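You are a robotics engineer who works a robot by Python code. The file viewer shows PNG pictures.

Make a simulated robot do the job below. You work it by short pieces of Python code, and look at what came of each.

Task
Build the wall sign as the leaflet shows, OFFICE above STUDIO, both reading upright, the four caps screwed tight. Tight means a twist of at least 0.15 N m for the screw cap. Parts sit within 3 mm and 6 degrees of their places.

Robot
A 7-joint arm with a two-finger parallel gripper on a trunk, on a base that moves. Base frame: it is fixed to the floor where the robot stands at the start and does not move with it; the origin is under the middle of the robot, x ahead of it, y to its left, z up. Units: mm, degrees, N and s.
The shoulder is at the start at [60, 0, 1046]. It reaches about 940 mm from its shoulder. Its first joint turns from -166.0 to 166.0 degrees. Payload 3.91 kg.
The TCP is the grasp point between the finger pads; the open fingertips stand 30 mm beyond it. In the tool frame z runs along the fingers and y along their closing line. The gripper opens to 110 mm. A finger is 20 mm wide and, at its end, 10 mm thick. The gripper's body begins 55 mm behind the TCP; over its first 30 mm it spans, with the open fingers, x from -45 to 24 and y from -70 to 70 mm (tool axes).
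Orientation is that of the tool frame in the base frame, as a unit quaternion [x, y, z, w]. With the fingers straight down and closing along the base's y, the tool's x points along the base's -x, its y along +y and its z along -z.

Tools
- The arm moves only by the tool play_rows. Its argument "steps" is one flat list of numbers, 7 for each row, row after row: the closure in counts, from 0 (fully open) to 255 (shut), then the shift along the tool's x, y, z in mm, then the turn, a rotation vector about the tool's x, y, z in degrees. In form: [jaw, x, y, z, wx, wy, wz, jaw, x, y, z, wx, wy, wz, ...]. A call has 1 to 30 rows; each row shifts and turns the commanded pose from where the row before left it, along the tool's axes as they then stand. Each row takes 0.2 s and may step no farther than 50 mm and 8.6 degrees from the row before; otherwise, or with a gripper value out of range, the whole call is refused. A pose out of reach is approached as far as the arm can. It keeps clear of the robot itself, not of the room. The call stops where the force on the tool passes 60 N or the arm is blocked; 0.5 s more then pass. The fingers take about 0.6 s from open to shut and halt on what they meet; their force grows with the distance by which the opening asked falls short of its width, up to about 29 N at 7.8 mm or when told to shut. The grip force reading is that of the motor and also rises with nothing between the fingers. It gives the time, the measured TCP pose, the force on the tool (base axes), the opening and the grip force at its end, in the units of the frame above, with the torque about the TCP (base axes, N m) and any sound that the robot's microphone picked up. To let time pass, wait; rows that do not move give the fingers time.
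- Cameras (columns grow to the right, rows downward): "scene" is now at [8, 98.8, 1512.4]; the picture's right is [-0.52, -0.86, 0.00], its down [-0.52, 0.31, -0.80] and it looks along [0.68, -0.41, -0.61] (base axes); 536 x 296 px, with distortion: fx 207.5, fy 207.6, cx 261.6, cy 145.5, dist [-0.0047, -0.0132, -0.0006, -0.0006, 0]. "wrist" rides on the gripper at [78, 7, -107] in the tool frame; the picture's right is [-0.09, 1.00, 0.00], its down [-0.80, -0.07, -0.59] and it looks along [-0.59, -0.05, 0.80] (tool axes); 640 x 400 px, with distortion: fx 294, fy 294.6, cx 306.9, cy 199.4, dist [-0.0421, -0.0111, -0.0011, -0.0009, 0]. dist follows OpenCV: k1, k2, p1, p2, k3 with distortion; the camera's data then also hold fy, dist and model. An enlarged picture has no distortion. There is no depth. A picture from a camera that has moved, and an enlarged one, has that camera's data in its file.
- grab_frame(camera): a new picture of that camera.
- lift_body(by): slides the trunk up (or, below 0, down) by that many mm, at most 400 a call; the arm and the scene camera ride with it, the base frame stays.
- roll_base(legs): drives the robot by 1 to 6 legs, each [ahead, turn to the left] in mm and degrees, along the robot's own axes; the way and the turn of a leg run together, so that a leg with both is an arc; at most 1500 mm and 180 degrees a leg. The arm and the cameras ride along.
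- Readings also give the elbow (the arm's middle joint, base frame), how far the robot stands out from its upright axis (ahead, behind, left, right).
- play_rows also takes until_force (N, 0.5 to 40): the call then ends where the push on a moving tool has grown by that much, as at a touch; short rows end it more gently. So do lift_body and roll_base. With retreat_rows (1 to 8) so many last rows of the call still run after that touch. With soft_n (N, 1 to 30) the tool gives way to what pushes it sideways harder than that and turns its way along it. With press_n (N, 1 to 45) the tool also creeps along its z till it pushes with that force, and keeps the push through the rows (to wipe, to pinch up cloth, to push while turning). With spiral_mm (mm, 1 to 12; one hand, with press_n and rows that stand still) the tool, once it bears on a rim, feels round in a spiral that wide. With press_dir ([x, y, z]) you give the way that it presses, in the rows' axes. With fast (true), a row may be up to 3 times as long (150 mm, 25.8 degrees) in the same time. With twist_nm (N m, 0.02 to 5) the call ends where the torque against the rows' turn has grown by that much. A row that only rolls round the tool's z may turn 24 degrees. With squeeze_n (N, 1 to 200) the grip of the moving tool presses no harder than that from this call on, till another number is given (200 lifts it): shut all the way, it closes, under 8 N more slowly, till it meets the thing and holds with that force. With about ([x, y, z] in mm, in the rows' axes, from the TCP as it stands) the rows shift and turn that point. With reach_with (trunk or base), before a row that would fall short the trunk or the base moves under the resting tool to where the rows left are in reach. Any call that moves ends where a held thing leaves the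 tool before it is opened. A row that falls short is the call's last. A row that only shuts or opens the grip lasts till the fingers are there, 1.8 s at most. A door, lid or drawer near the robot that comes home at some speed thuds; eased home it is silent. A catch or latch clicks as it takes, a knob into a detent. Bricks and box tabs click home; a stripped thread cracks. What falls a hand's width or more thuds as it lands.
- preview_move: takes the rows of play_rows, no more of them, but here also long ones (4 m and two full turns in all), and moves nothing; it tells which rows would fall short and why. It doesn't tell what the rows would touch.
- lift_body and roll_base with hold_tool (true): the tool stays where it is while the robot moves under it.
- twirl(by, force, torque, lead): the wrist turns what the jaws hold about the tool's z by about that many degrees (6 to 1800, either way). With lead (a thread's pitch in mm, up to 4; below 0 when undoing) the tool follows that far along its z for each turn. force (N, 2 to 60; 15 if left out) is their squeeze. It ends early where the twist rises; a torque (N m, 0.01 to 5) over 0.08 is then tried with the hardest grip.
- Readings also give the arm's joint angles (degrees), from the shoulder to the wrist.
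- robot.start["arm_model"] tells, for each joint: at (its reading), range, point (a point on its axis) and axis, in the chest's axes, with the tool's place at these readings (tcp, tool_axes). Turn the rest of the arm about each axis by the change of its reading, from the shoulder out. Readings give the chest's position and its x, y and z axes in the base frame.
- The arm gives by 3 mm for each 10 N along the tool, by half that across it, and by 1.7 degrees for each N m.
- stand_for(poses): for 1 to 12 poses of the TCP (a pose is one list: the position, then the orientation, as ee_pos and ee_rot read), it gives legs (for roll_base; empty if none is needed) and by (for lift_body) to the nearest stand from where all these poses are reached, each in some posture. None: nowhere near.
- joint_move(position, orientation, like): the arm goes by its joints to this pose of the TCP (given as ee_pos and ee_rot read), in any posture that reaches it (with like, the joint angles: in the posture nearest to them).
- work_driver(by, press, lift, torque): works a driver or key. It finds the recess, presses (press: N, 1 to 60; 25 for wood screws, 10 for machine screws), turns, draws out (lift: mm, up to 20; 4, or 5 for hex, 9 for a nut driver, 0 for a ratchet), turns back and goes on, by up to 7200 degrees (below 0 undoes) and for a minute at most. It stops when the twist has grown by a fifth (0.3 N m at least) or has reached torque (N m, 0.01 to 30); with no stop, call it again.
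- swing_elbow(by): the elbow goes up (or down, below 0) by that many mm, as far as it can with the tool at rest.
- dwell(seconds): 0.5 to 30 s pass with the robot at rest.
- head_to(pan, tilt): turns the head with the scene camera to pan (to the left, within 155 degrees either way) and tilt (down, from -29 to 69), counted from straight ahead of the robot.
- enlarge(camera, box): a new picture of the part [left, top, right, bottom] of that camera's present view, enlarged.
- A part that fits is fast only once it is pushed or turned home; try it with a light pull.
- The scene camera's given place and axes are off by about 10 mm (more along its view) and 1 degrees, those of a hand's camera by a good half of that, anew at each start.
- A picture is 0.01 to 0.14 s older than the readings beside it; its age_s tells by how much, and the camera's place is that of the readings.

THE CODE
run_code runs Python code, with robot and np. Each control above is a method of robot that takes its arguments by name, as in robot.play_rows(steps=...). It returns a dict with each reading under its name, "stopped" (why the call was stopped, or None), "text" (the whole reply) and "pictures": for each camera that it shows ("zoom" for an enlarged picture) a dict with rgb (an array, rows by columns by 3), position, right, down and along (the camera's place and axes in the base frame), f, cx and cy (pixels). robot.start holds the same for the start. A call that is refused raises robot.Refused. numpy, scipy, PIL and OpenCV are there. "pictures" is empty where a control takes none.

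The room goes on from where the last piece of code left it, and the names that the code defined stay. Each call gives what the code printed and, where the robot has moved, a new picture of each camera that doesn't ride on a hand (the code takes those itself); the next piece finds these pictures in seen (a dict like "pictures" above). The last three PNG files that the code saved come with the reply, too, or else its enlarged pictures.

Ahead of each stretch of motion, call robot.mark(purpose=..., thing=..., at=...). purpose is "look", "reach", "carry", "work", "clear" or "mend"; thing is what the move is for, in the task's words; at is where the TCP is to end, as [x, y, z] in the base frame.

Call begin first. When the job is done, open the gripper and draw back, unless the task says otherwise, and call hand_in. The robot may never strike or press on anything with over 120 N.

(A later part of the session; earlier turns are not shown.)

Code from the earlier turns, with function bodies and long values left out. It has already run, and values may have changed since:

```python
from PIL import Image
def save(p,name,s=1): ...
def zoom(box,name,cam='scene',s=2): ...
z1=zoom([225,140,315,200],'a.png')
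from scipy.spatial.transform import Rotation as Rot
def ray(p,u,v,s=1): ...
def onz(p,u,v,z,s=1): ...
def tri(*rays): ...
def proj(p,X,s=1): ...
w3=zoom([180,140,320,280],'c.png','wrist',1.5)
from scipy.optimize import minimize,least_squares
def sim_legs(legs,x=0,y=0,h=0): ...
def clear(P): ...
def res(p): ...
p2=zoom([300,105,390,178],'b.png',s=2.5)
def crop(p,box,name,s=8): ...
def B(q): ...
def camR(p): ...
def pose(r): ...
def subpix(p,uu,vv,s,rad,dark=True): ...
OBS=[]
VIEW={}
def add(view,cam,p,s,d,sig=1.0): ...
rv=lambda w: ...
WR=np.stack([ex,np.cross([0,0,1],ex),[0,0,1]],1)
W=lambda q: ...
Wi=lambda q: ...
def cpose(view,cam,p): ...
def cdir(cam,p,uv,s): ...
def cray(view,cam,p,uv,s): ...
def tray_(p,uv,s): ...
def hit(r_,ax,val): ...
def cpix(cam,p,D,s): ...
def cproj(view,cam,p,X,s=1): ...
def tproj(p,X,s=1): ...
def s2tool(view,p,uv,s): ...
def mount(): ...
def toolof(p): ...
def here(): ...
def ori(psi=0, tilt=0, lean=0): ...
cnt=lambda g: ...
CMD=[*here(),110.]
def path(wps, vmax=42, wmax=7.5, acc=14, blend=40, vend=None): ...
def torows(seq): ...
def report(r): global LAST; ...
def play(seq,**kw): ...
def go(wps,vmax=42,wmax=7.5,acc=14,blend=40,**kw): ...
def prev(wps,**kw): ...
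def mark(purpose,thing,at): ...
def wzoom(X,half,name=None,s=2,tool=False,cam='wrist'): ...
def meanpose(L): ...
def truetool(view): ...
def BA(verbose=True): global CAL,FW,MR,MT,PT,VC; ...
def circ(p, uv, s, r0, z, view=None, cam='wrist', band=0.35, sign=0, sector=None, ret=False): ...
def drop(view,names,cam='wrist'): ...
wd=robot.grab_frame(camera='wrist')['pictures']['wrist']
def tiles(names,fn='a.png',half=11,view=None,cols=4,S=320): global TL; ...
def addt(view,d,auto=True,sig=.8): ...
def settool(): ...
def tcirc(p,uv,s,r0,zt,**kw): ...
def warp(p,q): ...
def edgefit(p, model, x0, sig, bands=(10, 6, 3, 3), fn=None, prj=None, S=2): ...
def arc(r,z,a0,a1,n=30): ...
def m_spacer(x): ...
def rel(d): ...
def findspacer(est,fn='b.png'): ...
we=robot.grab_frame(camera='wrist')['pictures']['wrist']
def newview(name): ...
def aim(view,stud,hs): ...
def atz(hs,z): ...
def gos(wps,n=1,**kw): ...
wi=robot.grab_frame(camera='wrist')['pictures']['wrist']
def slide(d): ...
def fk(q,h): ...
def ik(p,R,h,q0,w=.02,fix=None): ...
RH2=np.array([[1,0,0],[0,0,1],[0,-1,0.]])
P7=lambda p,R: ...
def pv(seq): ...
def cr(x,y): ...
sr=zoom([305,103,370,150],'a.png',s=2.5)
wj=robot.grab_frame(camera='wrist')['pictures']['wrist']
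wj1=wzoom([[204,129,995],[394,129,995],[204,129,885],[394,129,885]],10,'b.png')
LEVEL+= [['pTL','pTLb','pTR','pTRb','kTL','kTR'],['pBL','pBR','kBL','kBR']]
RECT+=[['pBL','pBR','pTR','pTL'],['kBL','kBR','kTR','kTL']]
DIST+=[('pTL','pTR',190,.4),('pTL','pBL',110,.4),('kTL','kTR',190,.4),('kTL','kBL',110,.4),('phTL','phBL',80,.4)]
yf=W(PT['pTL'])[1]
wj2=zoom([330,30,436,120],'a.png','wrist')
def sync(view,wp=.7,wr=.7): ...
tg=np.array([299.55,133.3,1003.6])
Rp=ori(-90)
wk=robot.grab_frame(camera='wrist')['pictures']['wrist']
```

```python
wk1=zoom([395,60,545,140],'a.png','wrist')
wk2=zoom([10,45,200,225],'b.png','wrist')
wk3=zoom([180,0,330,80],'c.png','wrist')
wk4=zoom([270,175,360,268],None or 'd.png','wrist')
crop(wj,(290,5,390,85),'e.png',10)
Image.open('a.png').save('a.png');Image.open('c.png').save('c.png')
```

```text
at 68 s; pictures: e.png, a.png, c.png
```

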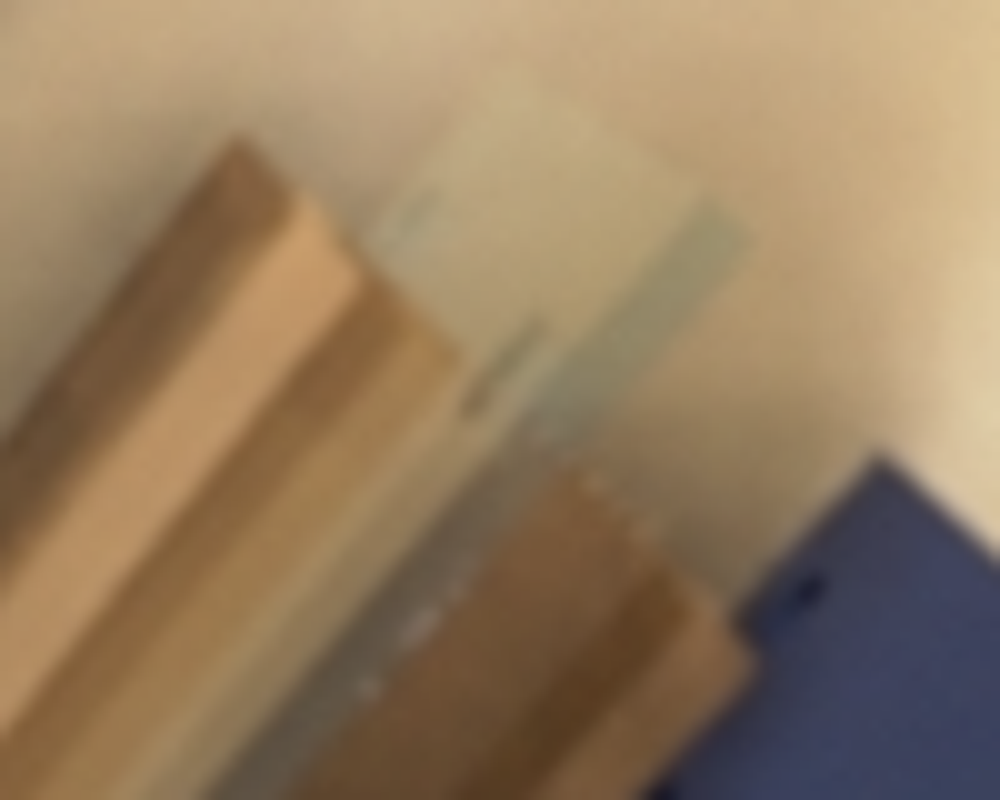

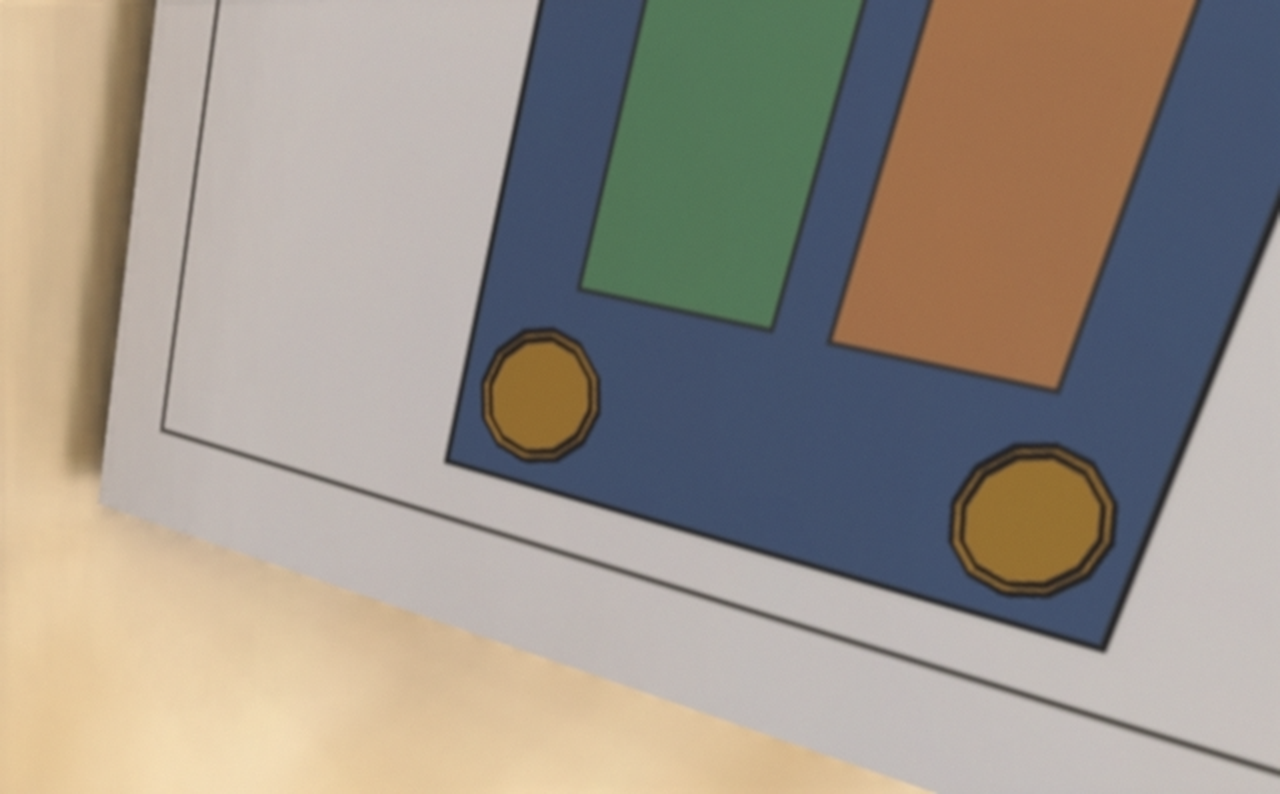

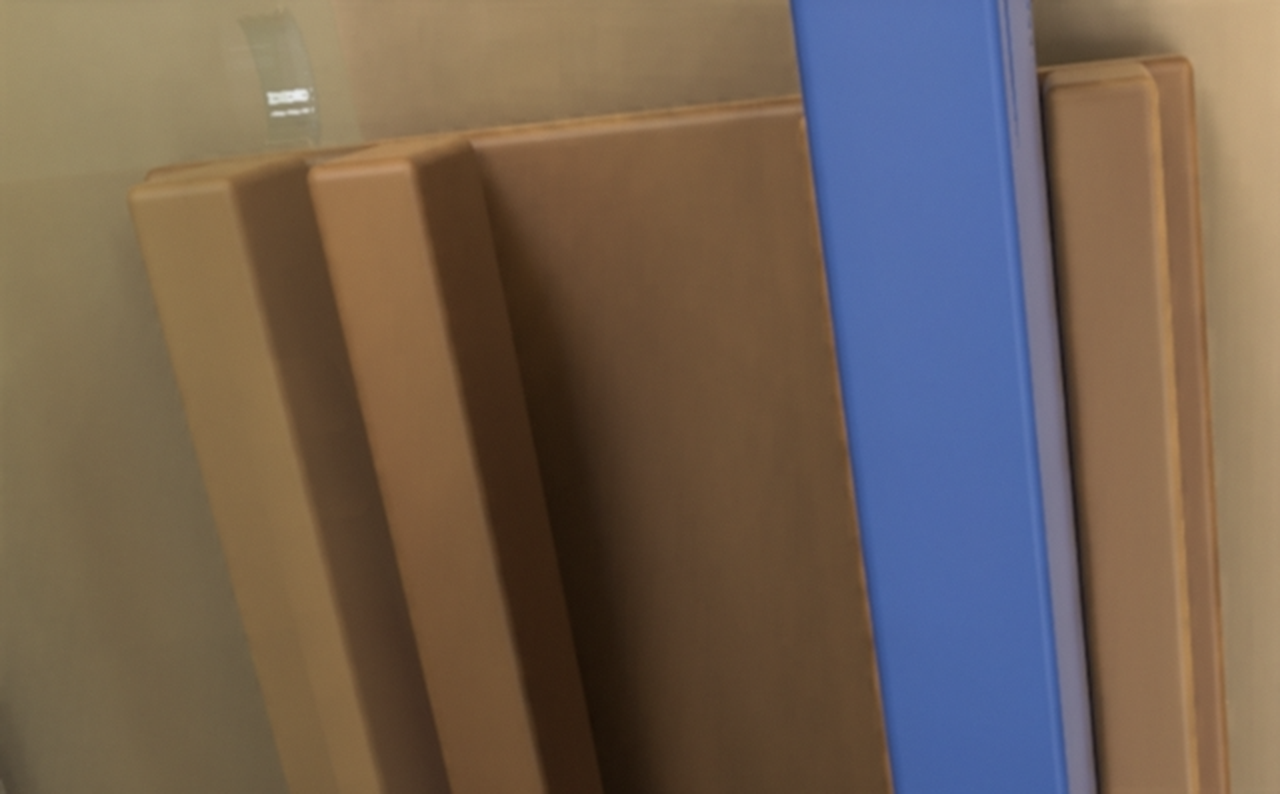

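View /workdir/runs/start0/b.png

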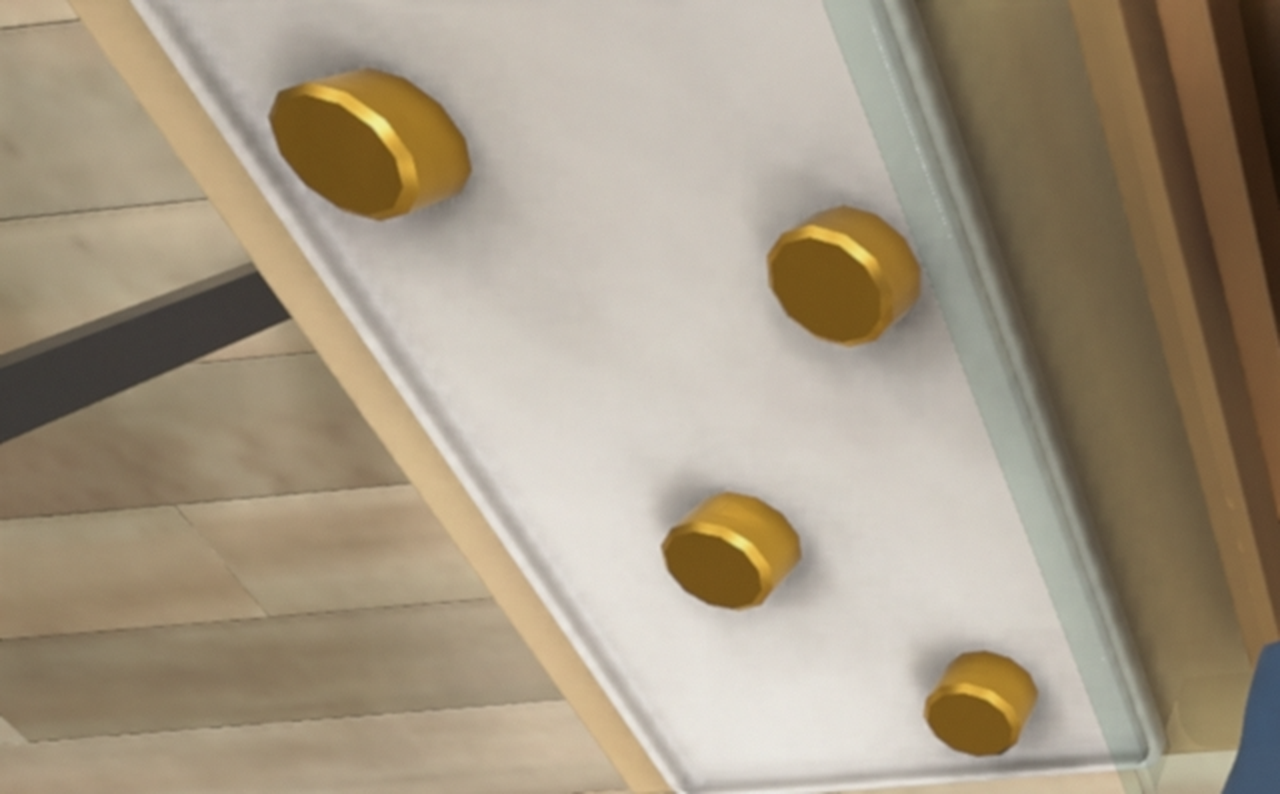

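View /workdir/runs/start0/d.png

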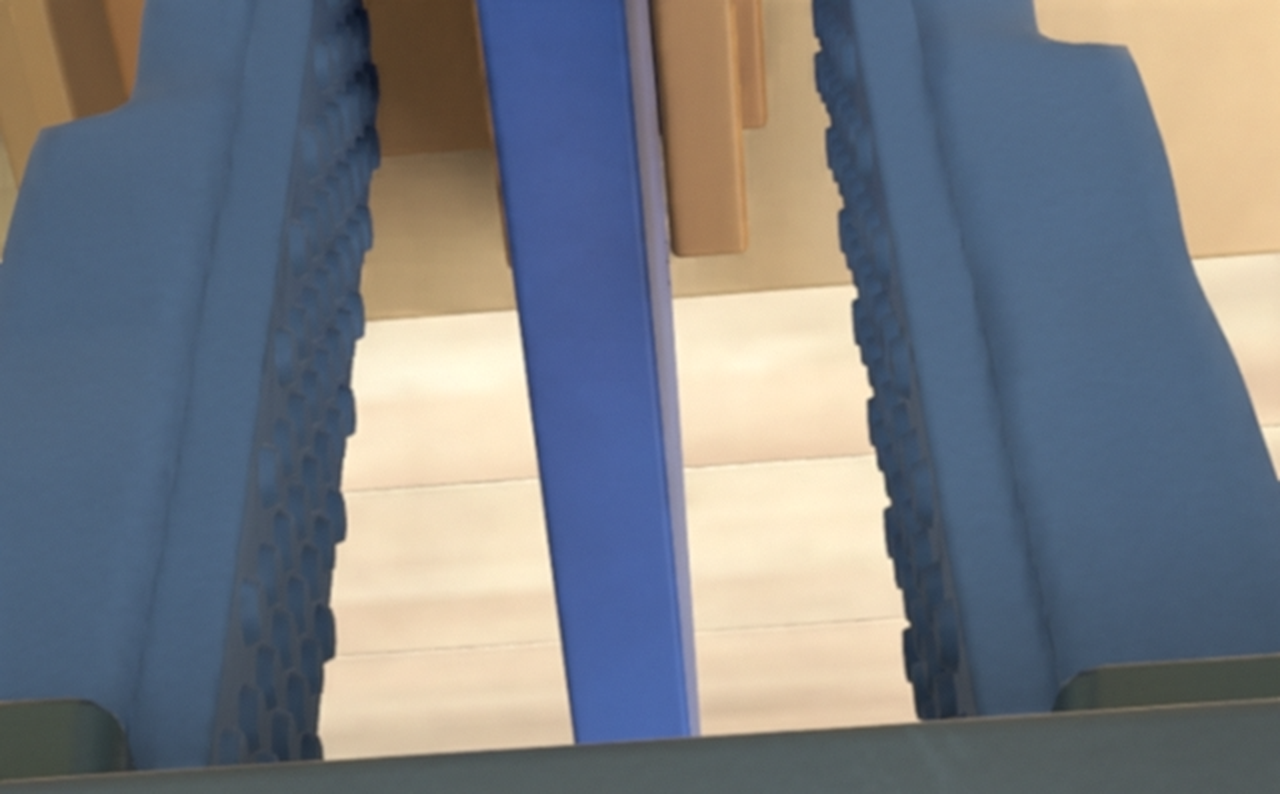

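```python
add('K','wrist',wk1,2,{'L1':(162,430),'L2':(541,395),'L3':(1033,520),'L4':(578,289),'L5':(1058,393),'L6':(1106,653)},1.2)
add('J','wrist',wj1,2,{'L1':(783,482),'L2':(874,546),'L3':(946,647),'L4':(899,532),'L5':(969,626),'L6':(940,683)},.7)
drop('J',['cap1b','cap2b','cap3b','kTL','kBL']);drop('I',['cap4b','cap3b']);drop('E',['cap1b'])
add('J','wrist',wj1,2,{'cap1b':circ(wj1,(38,243),2,9.25,895.1,view='J',band=.1)},.8)
add('J','wrist',wj,1,{'kTL':(290+70.8-.45,5+19.5-.45),'kBL':(290+52-.45,5+5.5-.45),'rFL':(290+23.8-.45,5+13.2-.45),'r1L':(290+30.5-.45,5+19.5-.45),'r2L':(290+46.2-.45,5+35.5-.45)},.4)
add('K','wrist',wk3,2,{'rFL':(144,167),'r1L':(127,196),'r2L':(412,164)},1.5)
add('K','wrist',wk2,2,{n:circ(wk2,uv,2,9.25,895.1,view='K',sign=1,band=.12) for n,uv in dict(cap4b=(337,155),cap3b=(825,288),cap2b=(712,571),cap1b=(968,726)).items()},.6)
addt('K',{'corner':(488,506)})
BA(False)
t,R=truetool('K');print(t-CMD[0],Rot.from_matrix(R@CMD[1].T).as_rotvec(degrees=True))
for n in ['pTL','pTLb','pTR','pTRb','pBL','pBR','phTL','phBL','kTL','kTR','kBL','kBR']: print(n,W(PT[n]),R.T@(W(PT[n])-t))
print('kink',hit(tray_(wk4,(669,285),2),2,118.6))
print('top edges',[hit(tray_(p,uv,2),2,8.6) for p,uv in[(wk3,(790,3)),(wk3,(1004,3)),(wk4,(573,740)),(wk4,(692,735))]])
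print('cover top',[hit(cray('K','wrist',wk2,uv,2),2,995) for uv in[(823,3),(869,3),(1117,760),(1137,740)]])
print('cover bottom-right',hit(cray('K','wrist',wk,(440,500),2),0,394.5))
for n in('cap1b','cap2b','cap3b'):print(n,W(PT[n]))
```

```text
circ [ 38 243] [ 39.02 245.05] r 10.76 mad 0.18 [374.77   1.74 895.1 ]
  circ [337 155] [337.39 156.08] r 9.28 mad 0.13 [247.92 -61.63 895.1 ]
  circ [825 288] [825.51 290.76] r 9.38 mad 0.11 [277.38  10.   895.1 ]
  circ [712 571] [712.89 570.73] r 9.23 mad 0.17 [331.94 -38.83 895.1 ]
  circ [968 726] [969.33 724.81] r 9.21 mad 0.15 [377.28  -0.53 895.1 ]
big ('D', 'wrist', 'kTL') [-0.42 -6.32]
[-1.59  1.   -0.35] [ 0.15  0.07 -0.32]
pTL [205.07 129.31 995.41] [92.85 -5.53  7.93]
pTLb [204.97 136.39 995.51] [93.    1.55  7.85]
pTR [395.07 128.93 995.52] [-97.15  -4.85   7.6 ]
pTRb [395.07 136.31 995.53] [-97.11   2.53   7.61]
pBL [205.16 128.96 885.75] [ 92.63  -6.17 117.59]
pBR [395.14 128.58 885.86] [-97.35  -5.49 117.26]
phTL [219.61 128.64 981.07] [78.29 -6.16 22.25]
phBL [220.26 128.47 901.07] [ 77.55  -6.53 102.26]
kTL [204.46  81.02 995.64] [ 93.19 -53.82   7.58]
kTR [394.21  82.16 995.56] [-96.55 -51.62   7.44]
kBL [204.42  80.77 885.85] [ 93.1  -54.36 117.37]
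kBR [394.16  81.92 885.79] [-96.63 -52.15 117.21]
kink [-97.71   2.4  118.6 ]
top edges [array([81.08, -5.34,  8.6 ]), array([80.36,  2.88,  8.6 ]), array([-48.86,  -5.26,   8.6 ]), array([-49.13,   2.88,   8.6 ])]
cover top [array([224.09,  81.4 , 995.  ]), array([224.46,  85.25, 995.  ]), array([308.4,  81.5, 995. ]), array([305.45,  84.94, 995.  ])]
cover bottom-right [394.5   48.81 932.19]
cap1b [374.89   0.55 895.36]
cap2b [329.54 -37.51 895.37]
cap3b [275.33  11.45 895.36]
at 68 s; pictures: none, as the robot has not moved
```

```python
drop('D',['kTL'])
sync('K',.8,.6)
tg=rel([-2.2,-1.1,0])
play([(tg,CMD[1],20)])
r=play([(tg,CMD[1],0)],squeeze_n=200)
newview('L')
wl1=zoom([395,60,545,140],'d.png','wrist')
wl2=zoom([10,45,200,225],'e.png','wrist')
wl3=zoom([180,0,330,80],'a.png','wrist')
wl4=zoom([270,175,360,268],'b.png','wrist')
save(wl1,'c.png',2)
```

```text
t 68.3 at [ 303.23  133.04 1003.92] ee [ 302.09  132.94 1004.4 ] err [2.75 0.05 0.6 ] [ 0.03  0.01 -0.19] 
  F [ 0.03 -0.1  -0.1 ] T [ 0.07 -0.02 -0.01] gap 20.2 grip 0.1 J [14.0, 62.6, -52.5, 44.6, 45.0, 87.0, 41.5] elb [  56.21 -121.47 1202.1 ] chest 1046.6
   None ["joints allow a turn about the tool's z of: [130.0, -230.0]"]
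t 68.9 at [ 303.13  132.66 1003.83] ee [ 301.99  132.6  1004.3 ] err [ 2.66 -0.34  0.51] [ 0.02  0.   -0.19] 
  F [-0.17 -0.47  1.3 ] T [-0.04  0.02  0.  ] gap 7.3 grip 29.0 J [14.0, 62.5, -52.5, 44.8, 45.0, 87.0, 41.5] elb [  56.21 -121.47 1202.1 ] chest 1046.6
   None ['mean force: [-0.16, 0.12, 0.21]', "joints allow a turn about the tool's z of: [130.0, -230.0]"]
at 69 s; pictures: scene, a.png, b.png, c.png
```

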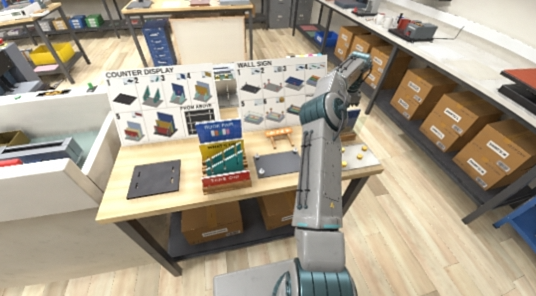

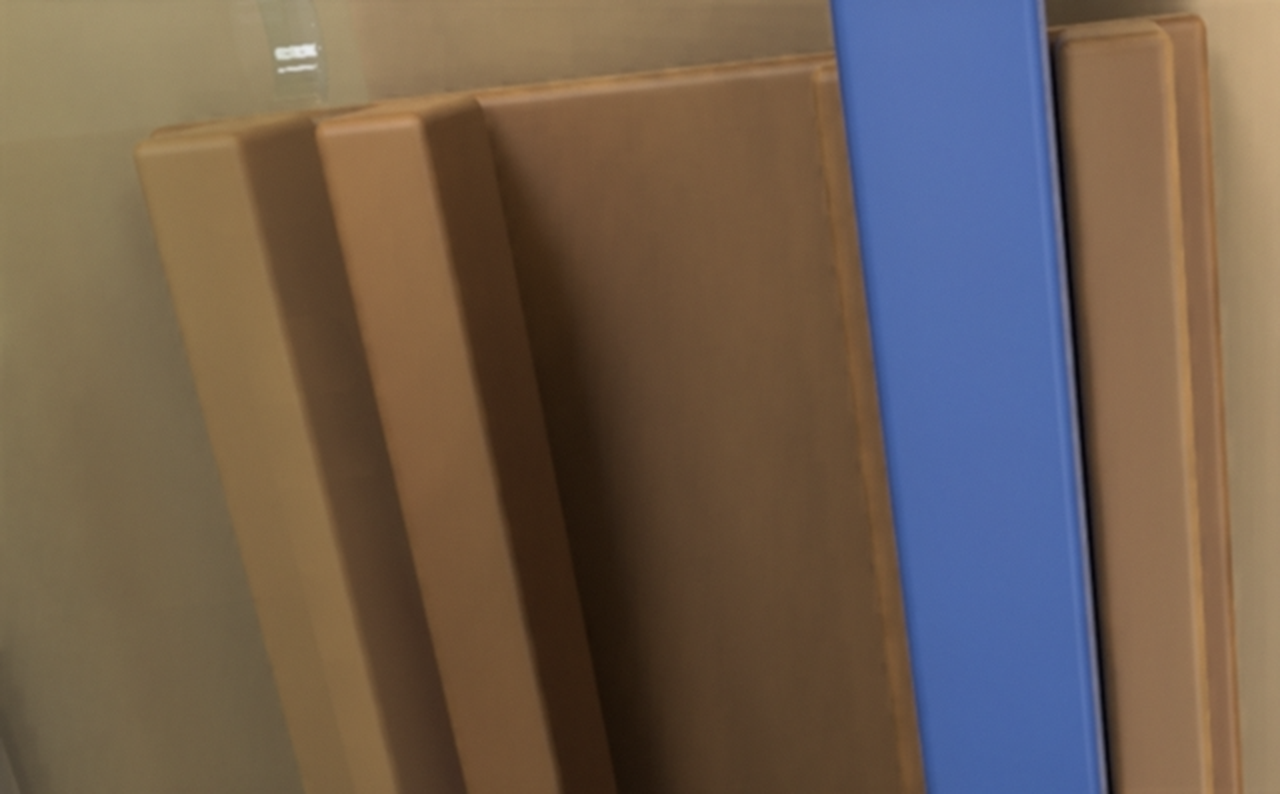

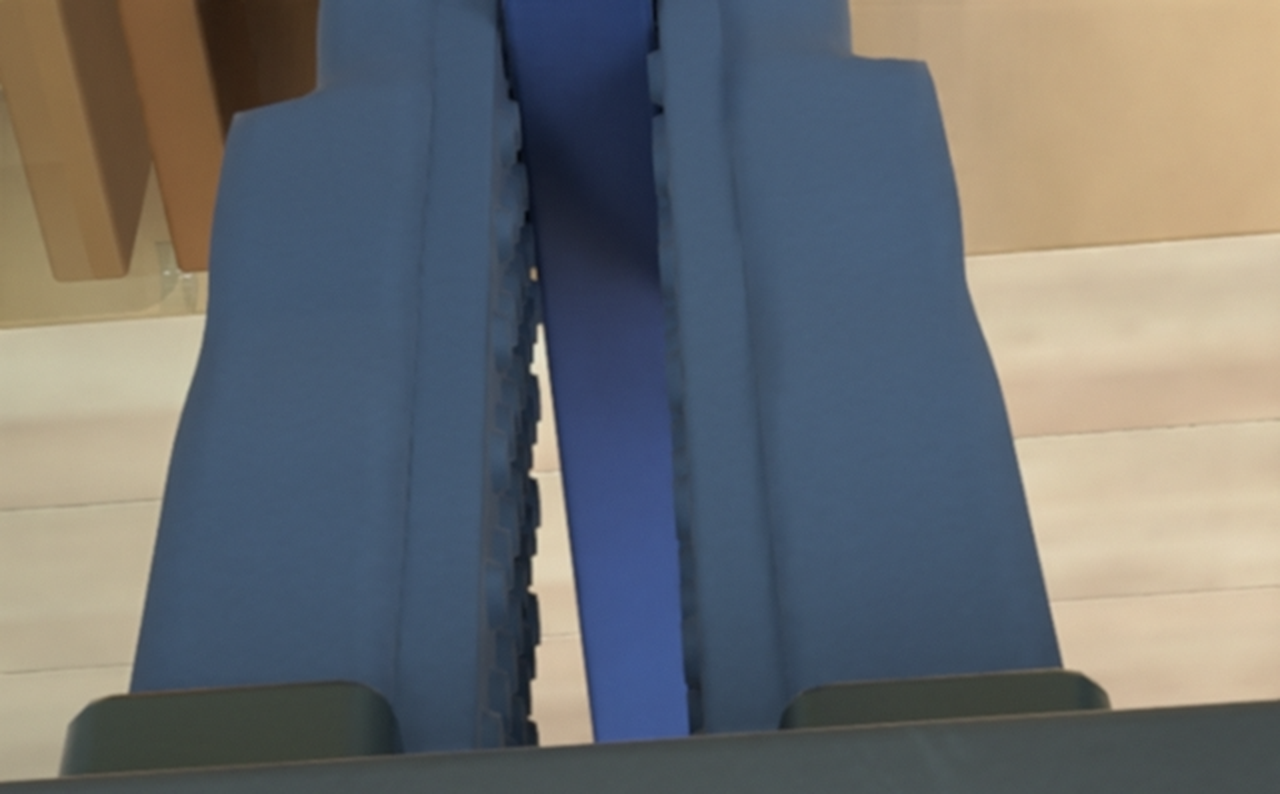

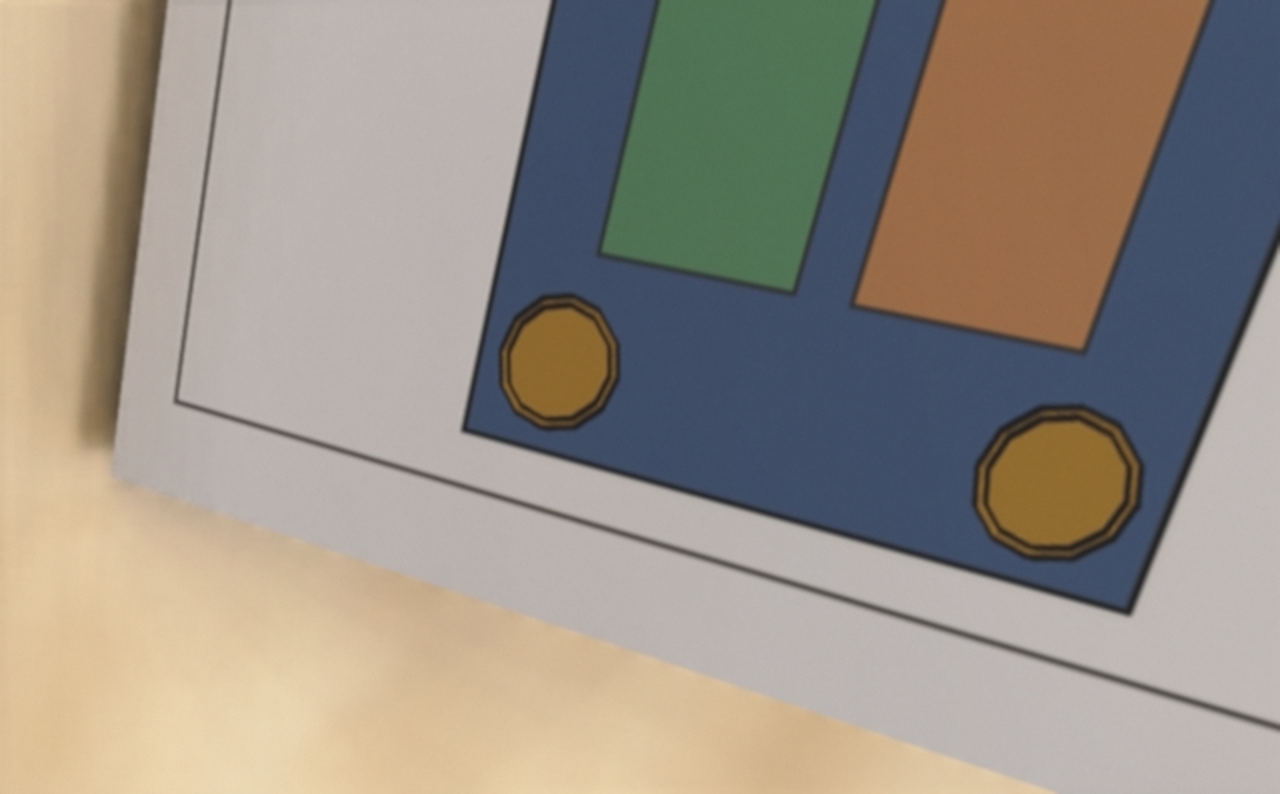

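```python
def pnp(view,sig=(3,.2),cam='wrist'):
    o,Rc=VIEW[view,cam];c=CAL[cam];o=o+Rc@c[:3];Rc=Rc@rv(c[3:6])
    ob=[k for k in OBS if k[0]==view and k[1]==cam and k[2] in PT]
    def f(x):
        R=rv(x[3:])@Rc;r=[]
        for _,_,n,cc,sg in ob:
            d=R.T@(PT[n]-o-x[:3]);r+=list((d[:2]/d[2]*(1+c[6]/100)-cc[:2]/cc[2])/sg)
        return np.r_[r,x[:3]/sig[0],x[3:]/sig[1]]
    s=least_squares(f,np.zeros(6));s=least_squares(f,s.x,loss='soft_l1',f_scale=2);VC[view,cam]=(o+s.x[:3],rv(s.x[3:])@Rc)
    print('  pnp',s.x[:3]@WR,s.x[3:]@WR,{k[2]:e.round(1).tolist() for k,e in zip(ob,s.fun[:-6].reshape(-1,2))})
    if cam=='wrist':
        t,R=truetool(view);print('  true',t,'true-cmd',t-CMD[0],Rot.from_matrix(R@CMD[1].T).as_rotvec(degrees=True));return t,R
add('L','wrist',wl1,2,{'L1':(176,401),'L2':(560,362),'L3':(1058,482),'L4':(597,254),'L5':(1084,354),'L6':(1131,615)},1.2)
add('L','wrist',wl3,2,{'rFL':(150,128),'r1L':(134,153),'r2L':(422,118)},1.5)
add('L','wrist',wl2,2,{n:circ(wl2,cproj('L','wrist',wl2,W(PT[n]),2)[0],2,9.25,895.3,view='L',sign=1,band=.15) for n in('cap3b','cap2b','cap1b')},.6)
t,R=pnp('L')
for n in ['pTL','pTR','pBL','pBR']: print(n,W(PT[n]),R.T@(W(PT[n])-t))
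print('top edges',[hit(tray_(p,uv,2),2,8.) for p,uv in[(wl3,(830,3)),(wl3,(1042,3)),(wl3,(924,790)),(wl3,(1100,790)),(wl4,(594,740))]])
p=CMD[0]
wps=[(p+[0,0,42],Rp,0,14),(np.array([130,133,1125]),Rp,0,60),(np.array([50,70,1135]),ori(0),0,60),(np.array([20,60,1110]),ori(90),0)]
prev(wps,acc=9)
```

```text
circ [826.51 271.55] [826.47 275.7 ] r 9.36 mad 0.10 [276.06  11.08 895.3 ]
  circ [712.99 556.04] [713.01 558.88] r 9.19 mad 0.14 [330.23 -37.9  895.3 ]
  circ [971.15 712.27] [970.37 714.39] r 9.17 mad 0.14 [375.52   0.11 895.3 ]
  pnp [-0.92 -0.12  0.1 ] [ 0.09 -0.06  0.01] {'L1': [0.1, 0.5], 'L2': [-0.1, -0.0], 'L3': [-0.2, -0.0], 'L4': [0.5, 0.4], 'L5': [-0.1, -0.3], 'L6': [-0.0, 0.0], 'rFL': [0.0, 0.8], 'r1L': [-0.2, -1.6], 'r2L': [-0.5, 0.2], 'cap3b': [0.1, -0.2], 'cap2b': [0.0, 0.1], 'cap1b': [0.5, 0.1]}
  true [ 300.37  132.95 1003.75] true-cmd [-0.11 -0.04  0.43] [ 0.14 -0.03 -0.1 ]
pTL [205.07 129.31 995.41] [95.28 -4.16  8.34]
pTR [395.07 128.93 995.52] [-94.73  -3.58   8.18]
pBL [205.16 128.96 885.75] [ 95.15  -4.96 118.  ]
pBR [395.14 128.58 885.86] [-94.82  -4.36 117.84]
top edges [array([80.96, -3.76,  8.  ]), array([80.24,  4.35,  8.  ]), array([51.67, -3.88,  8.  ]), array([50.94,  4.11,  8.  ]), array([-48.32,  -3.78,   8.  ])]
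34 rows every row is in reach
at 69 s; pictures: scene
```

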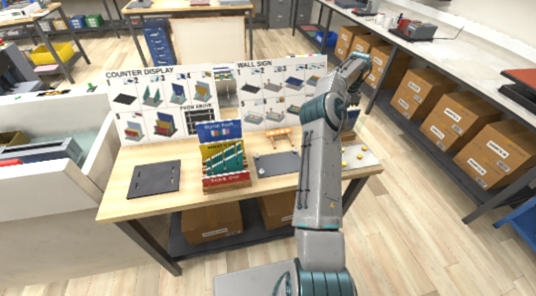

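```python
wps=[(p+[0,0,42],Rp,0,14),(np.array([130,133,1125]),Rp,0,60),(np.array([50,85,1135]),ori(0),0,60),(np.array([20,80,1120]),ori(70),0)]
print(len(path(wps,acc=9,wmax=8.2)))
mark('carry','blue panel',[-2.4,-61,903])
r=go(wps,acc=9,wmax=8.2)
assert not r['stopped']
a0=(pose(r),toolof(robot.grab_frame(camera='wrist')['pictures']['wrist']),r['robot x, y, heading'])
r=robot.roll_base(legs=[[-135,0]]);print(r['text'])
a1=(pose(r),toolof(robot.grab_frame(camera='wrist')['pictures']['wrist']),r['robot x, y, heading'])
def resync(r):
    t,R=meanpose([pose(r),toolof(robot.grab_frame(camera='wrist')['pictures']['wrist'])]);CMD[0],CMD[1]=W(t),WR.T@R;report(r)
resync(r)
wps=[(CMD[0]+[-12,8,-50],ori(90,0,25),0,60),(np.array([-2.4,-61,965]),RH2,0,12),(np.array([-2.4,-61,938]),RH2,0)]
print(ori(90,0,90).round(2));prev(wps,acc=8,wmax=6.5)
```

```text
29
t 75.2 at [  23.19   80.17 1119.34] ee [  20.6    79.41 1119.6 ] err [ 3.19  0.17 -0.66] [ 0.02 -0.14  0.16] 
  F [ 0.46  0.88 -2.1 ] T [ 0.02  0.04 -0.01] gap 7.3 grip 29.1 J [-12.7, 26.0, -30.2, 81.6, 13.0, 75.9, -89.0] elb [ -81.05 -251.98 1375.  ] chest 1047.1
   None ["joints allow a turn about the tool's z of: [290.0, -90.0]"]
clock: 76.7
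ee_pos: [833.4, -269.5, 1119.6]
ee_rot: [0.32, 0.947, -0.001, -0.002]
wrist_force: [0.3, 1.2, -1.4]
ft_torque: [-0.04, 0.01, -0.04]
finger_gap: 7.3
gripper_force: 29.3
joint angles: [-12.7, 26.0, -30.2, 81.5, 13.0, 75.9, -89.0]
elbow: [1034.6, 15.6, 1373.4]
trunk travel left (down, up): [-492.0, 118.0]
robot x, y, heading: [1085.5, 265.0, -108.0]
stands out: [650.0, 256.0, 258.0, 258.0]
chest position: [1089.3, 267.6, 1046.7]
chest axes: [[-0.3097, -0.9508, 0.0002], [0.9508, -0.3097, 0.0], [0.0001, 0.0001, 1.0]]
head pan, tilt: [-11.9, 45.1]
t 76.7 at [  19.51  -59.26 1118.95] ee [  19.93  -59.65 1119.6 ] err [-0.21  0.2  -0.32] [-0.01  0.07  0.08] 
  F [ 0.07 -1.23 -1.4 ] T [ 0.04  0.   -0.04] gap 7.3 grip 29.3 J [-12.7, 26.0, -30.2, 81.5, 13.0, 75.9, -89.0] elb [ -87.61 -391.61 1373.4 ] chest 1046.7
[[ 1. -0.  0.]
 [-0. -0.  1.]
 [ 0. -1. -0.]]
21 rows every row is in reach
at 77 s; pictures: scene
```

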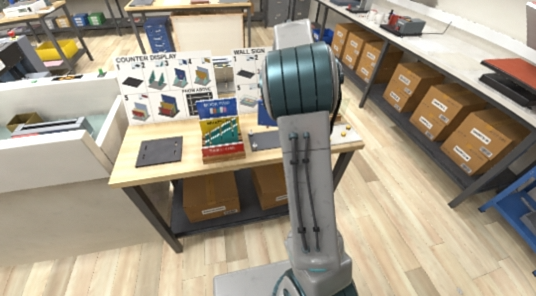

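```python
wps=[(CMD[0]+[-12,8,-35],ori(90,0,25),0,60),(np.array([-2.4,-61,975]),RH2,0,14),(np.array([-2.4,-61,942]),RH2,0)]
r=gos(wps,acc=7,wmax=6)
newview('M')
wm=robot.grab_frame(camera='wrist')['pictures']['wrist'];save(wm,'a.png',2)
sm=wzoom([[-100,-60,880],[100,60,945]],12,'b.png',2.5,cam='scene')
```

```text
t 82.9 at [ -2.53 -61.89 943.12] ee [ -1.96 -61.64 942.5 ] err [-0.13 -0.89  1.12] [-0.07 -0.03 -0.14] 
  F [ 0.24 -0.76 -1.7 ] T [-0.05  0.03  0.02] gap 7.3 grip 29.0 J [39.6, 50.4, 31.8, 136.4, -17.2, -84.5, -113.5] elb [ 124.2  -336.59 1262.7 ] chest 1046.6
   None ["joints allow a turn about the tool's z of: [360.0, -180.0]"]
at 83 s; pictures: scene, a.png, b.png
```

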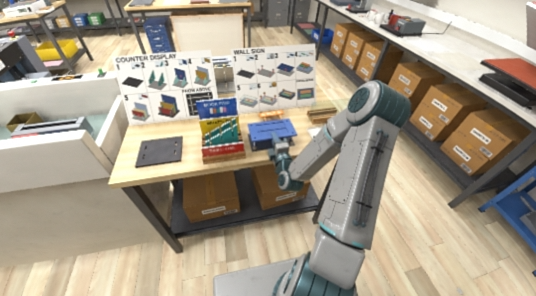

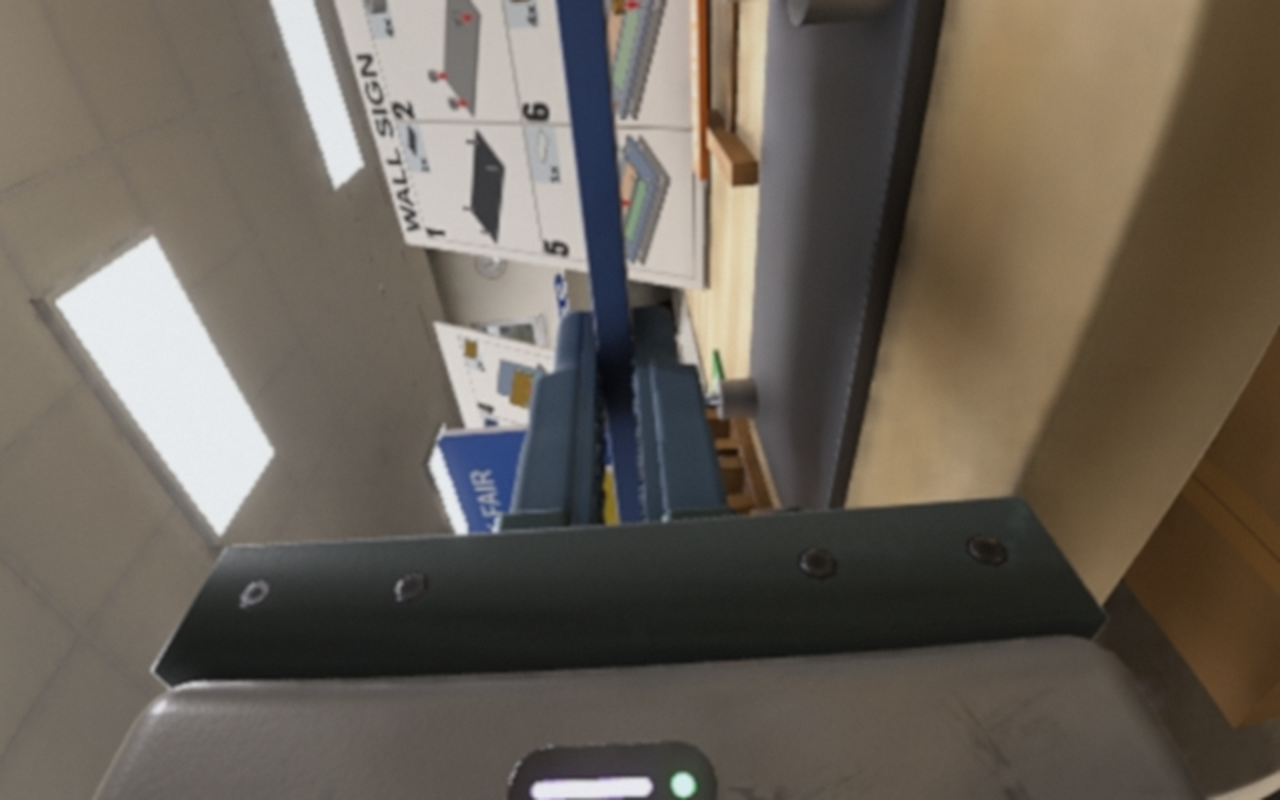

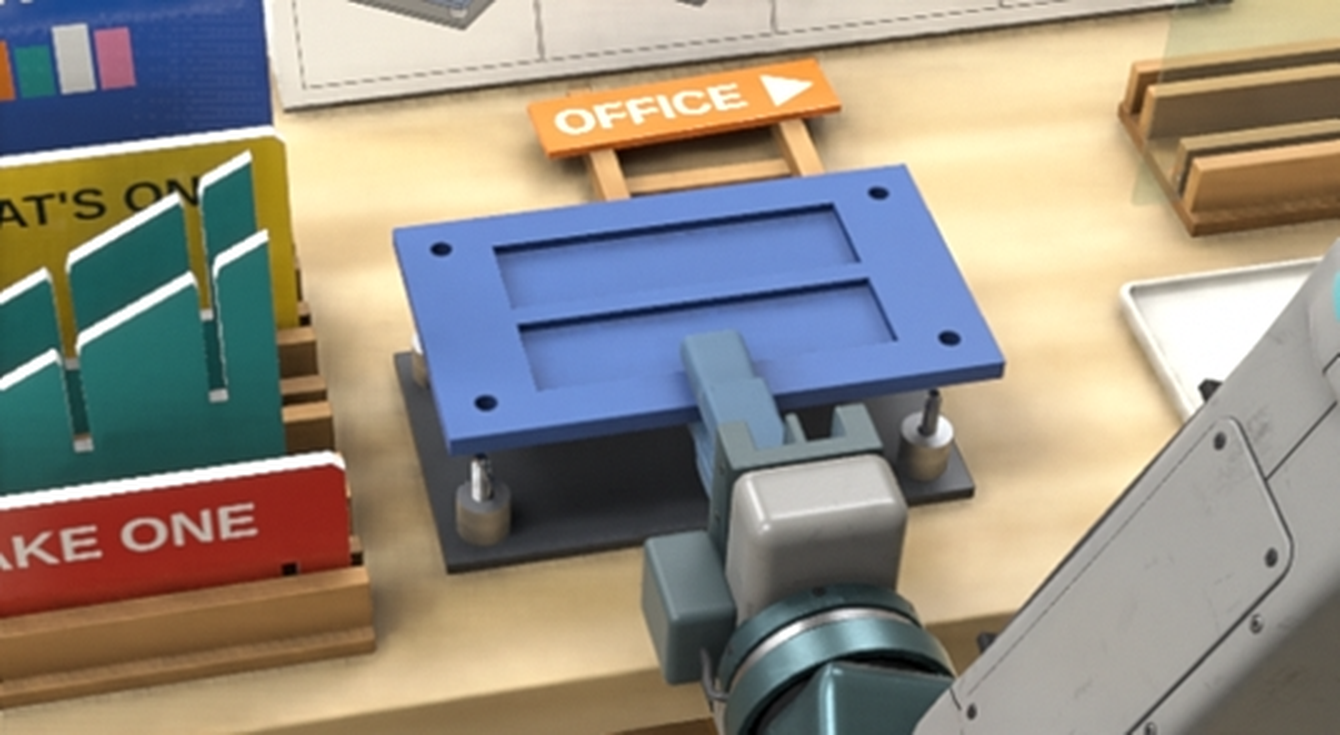

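```python
sm=wzoom([[-100,-60,880],[100,60,945],[100,-60,880],[-100,60,945]],1,'a.png',2.5,cam='scene');print(sm['f'])
wm1=zoom([270,0,480,110],'b.png','wrist')
wm2=zoom([325,160,445,262],'c.png','wrist')
```

```text
1599.4
at 83 s; pictures: a.png, b.png, c.png
```

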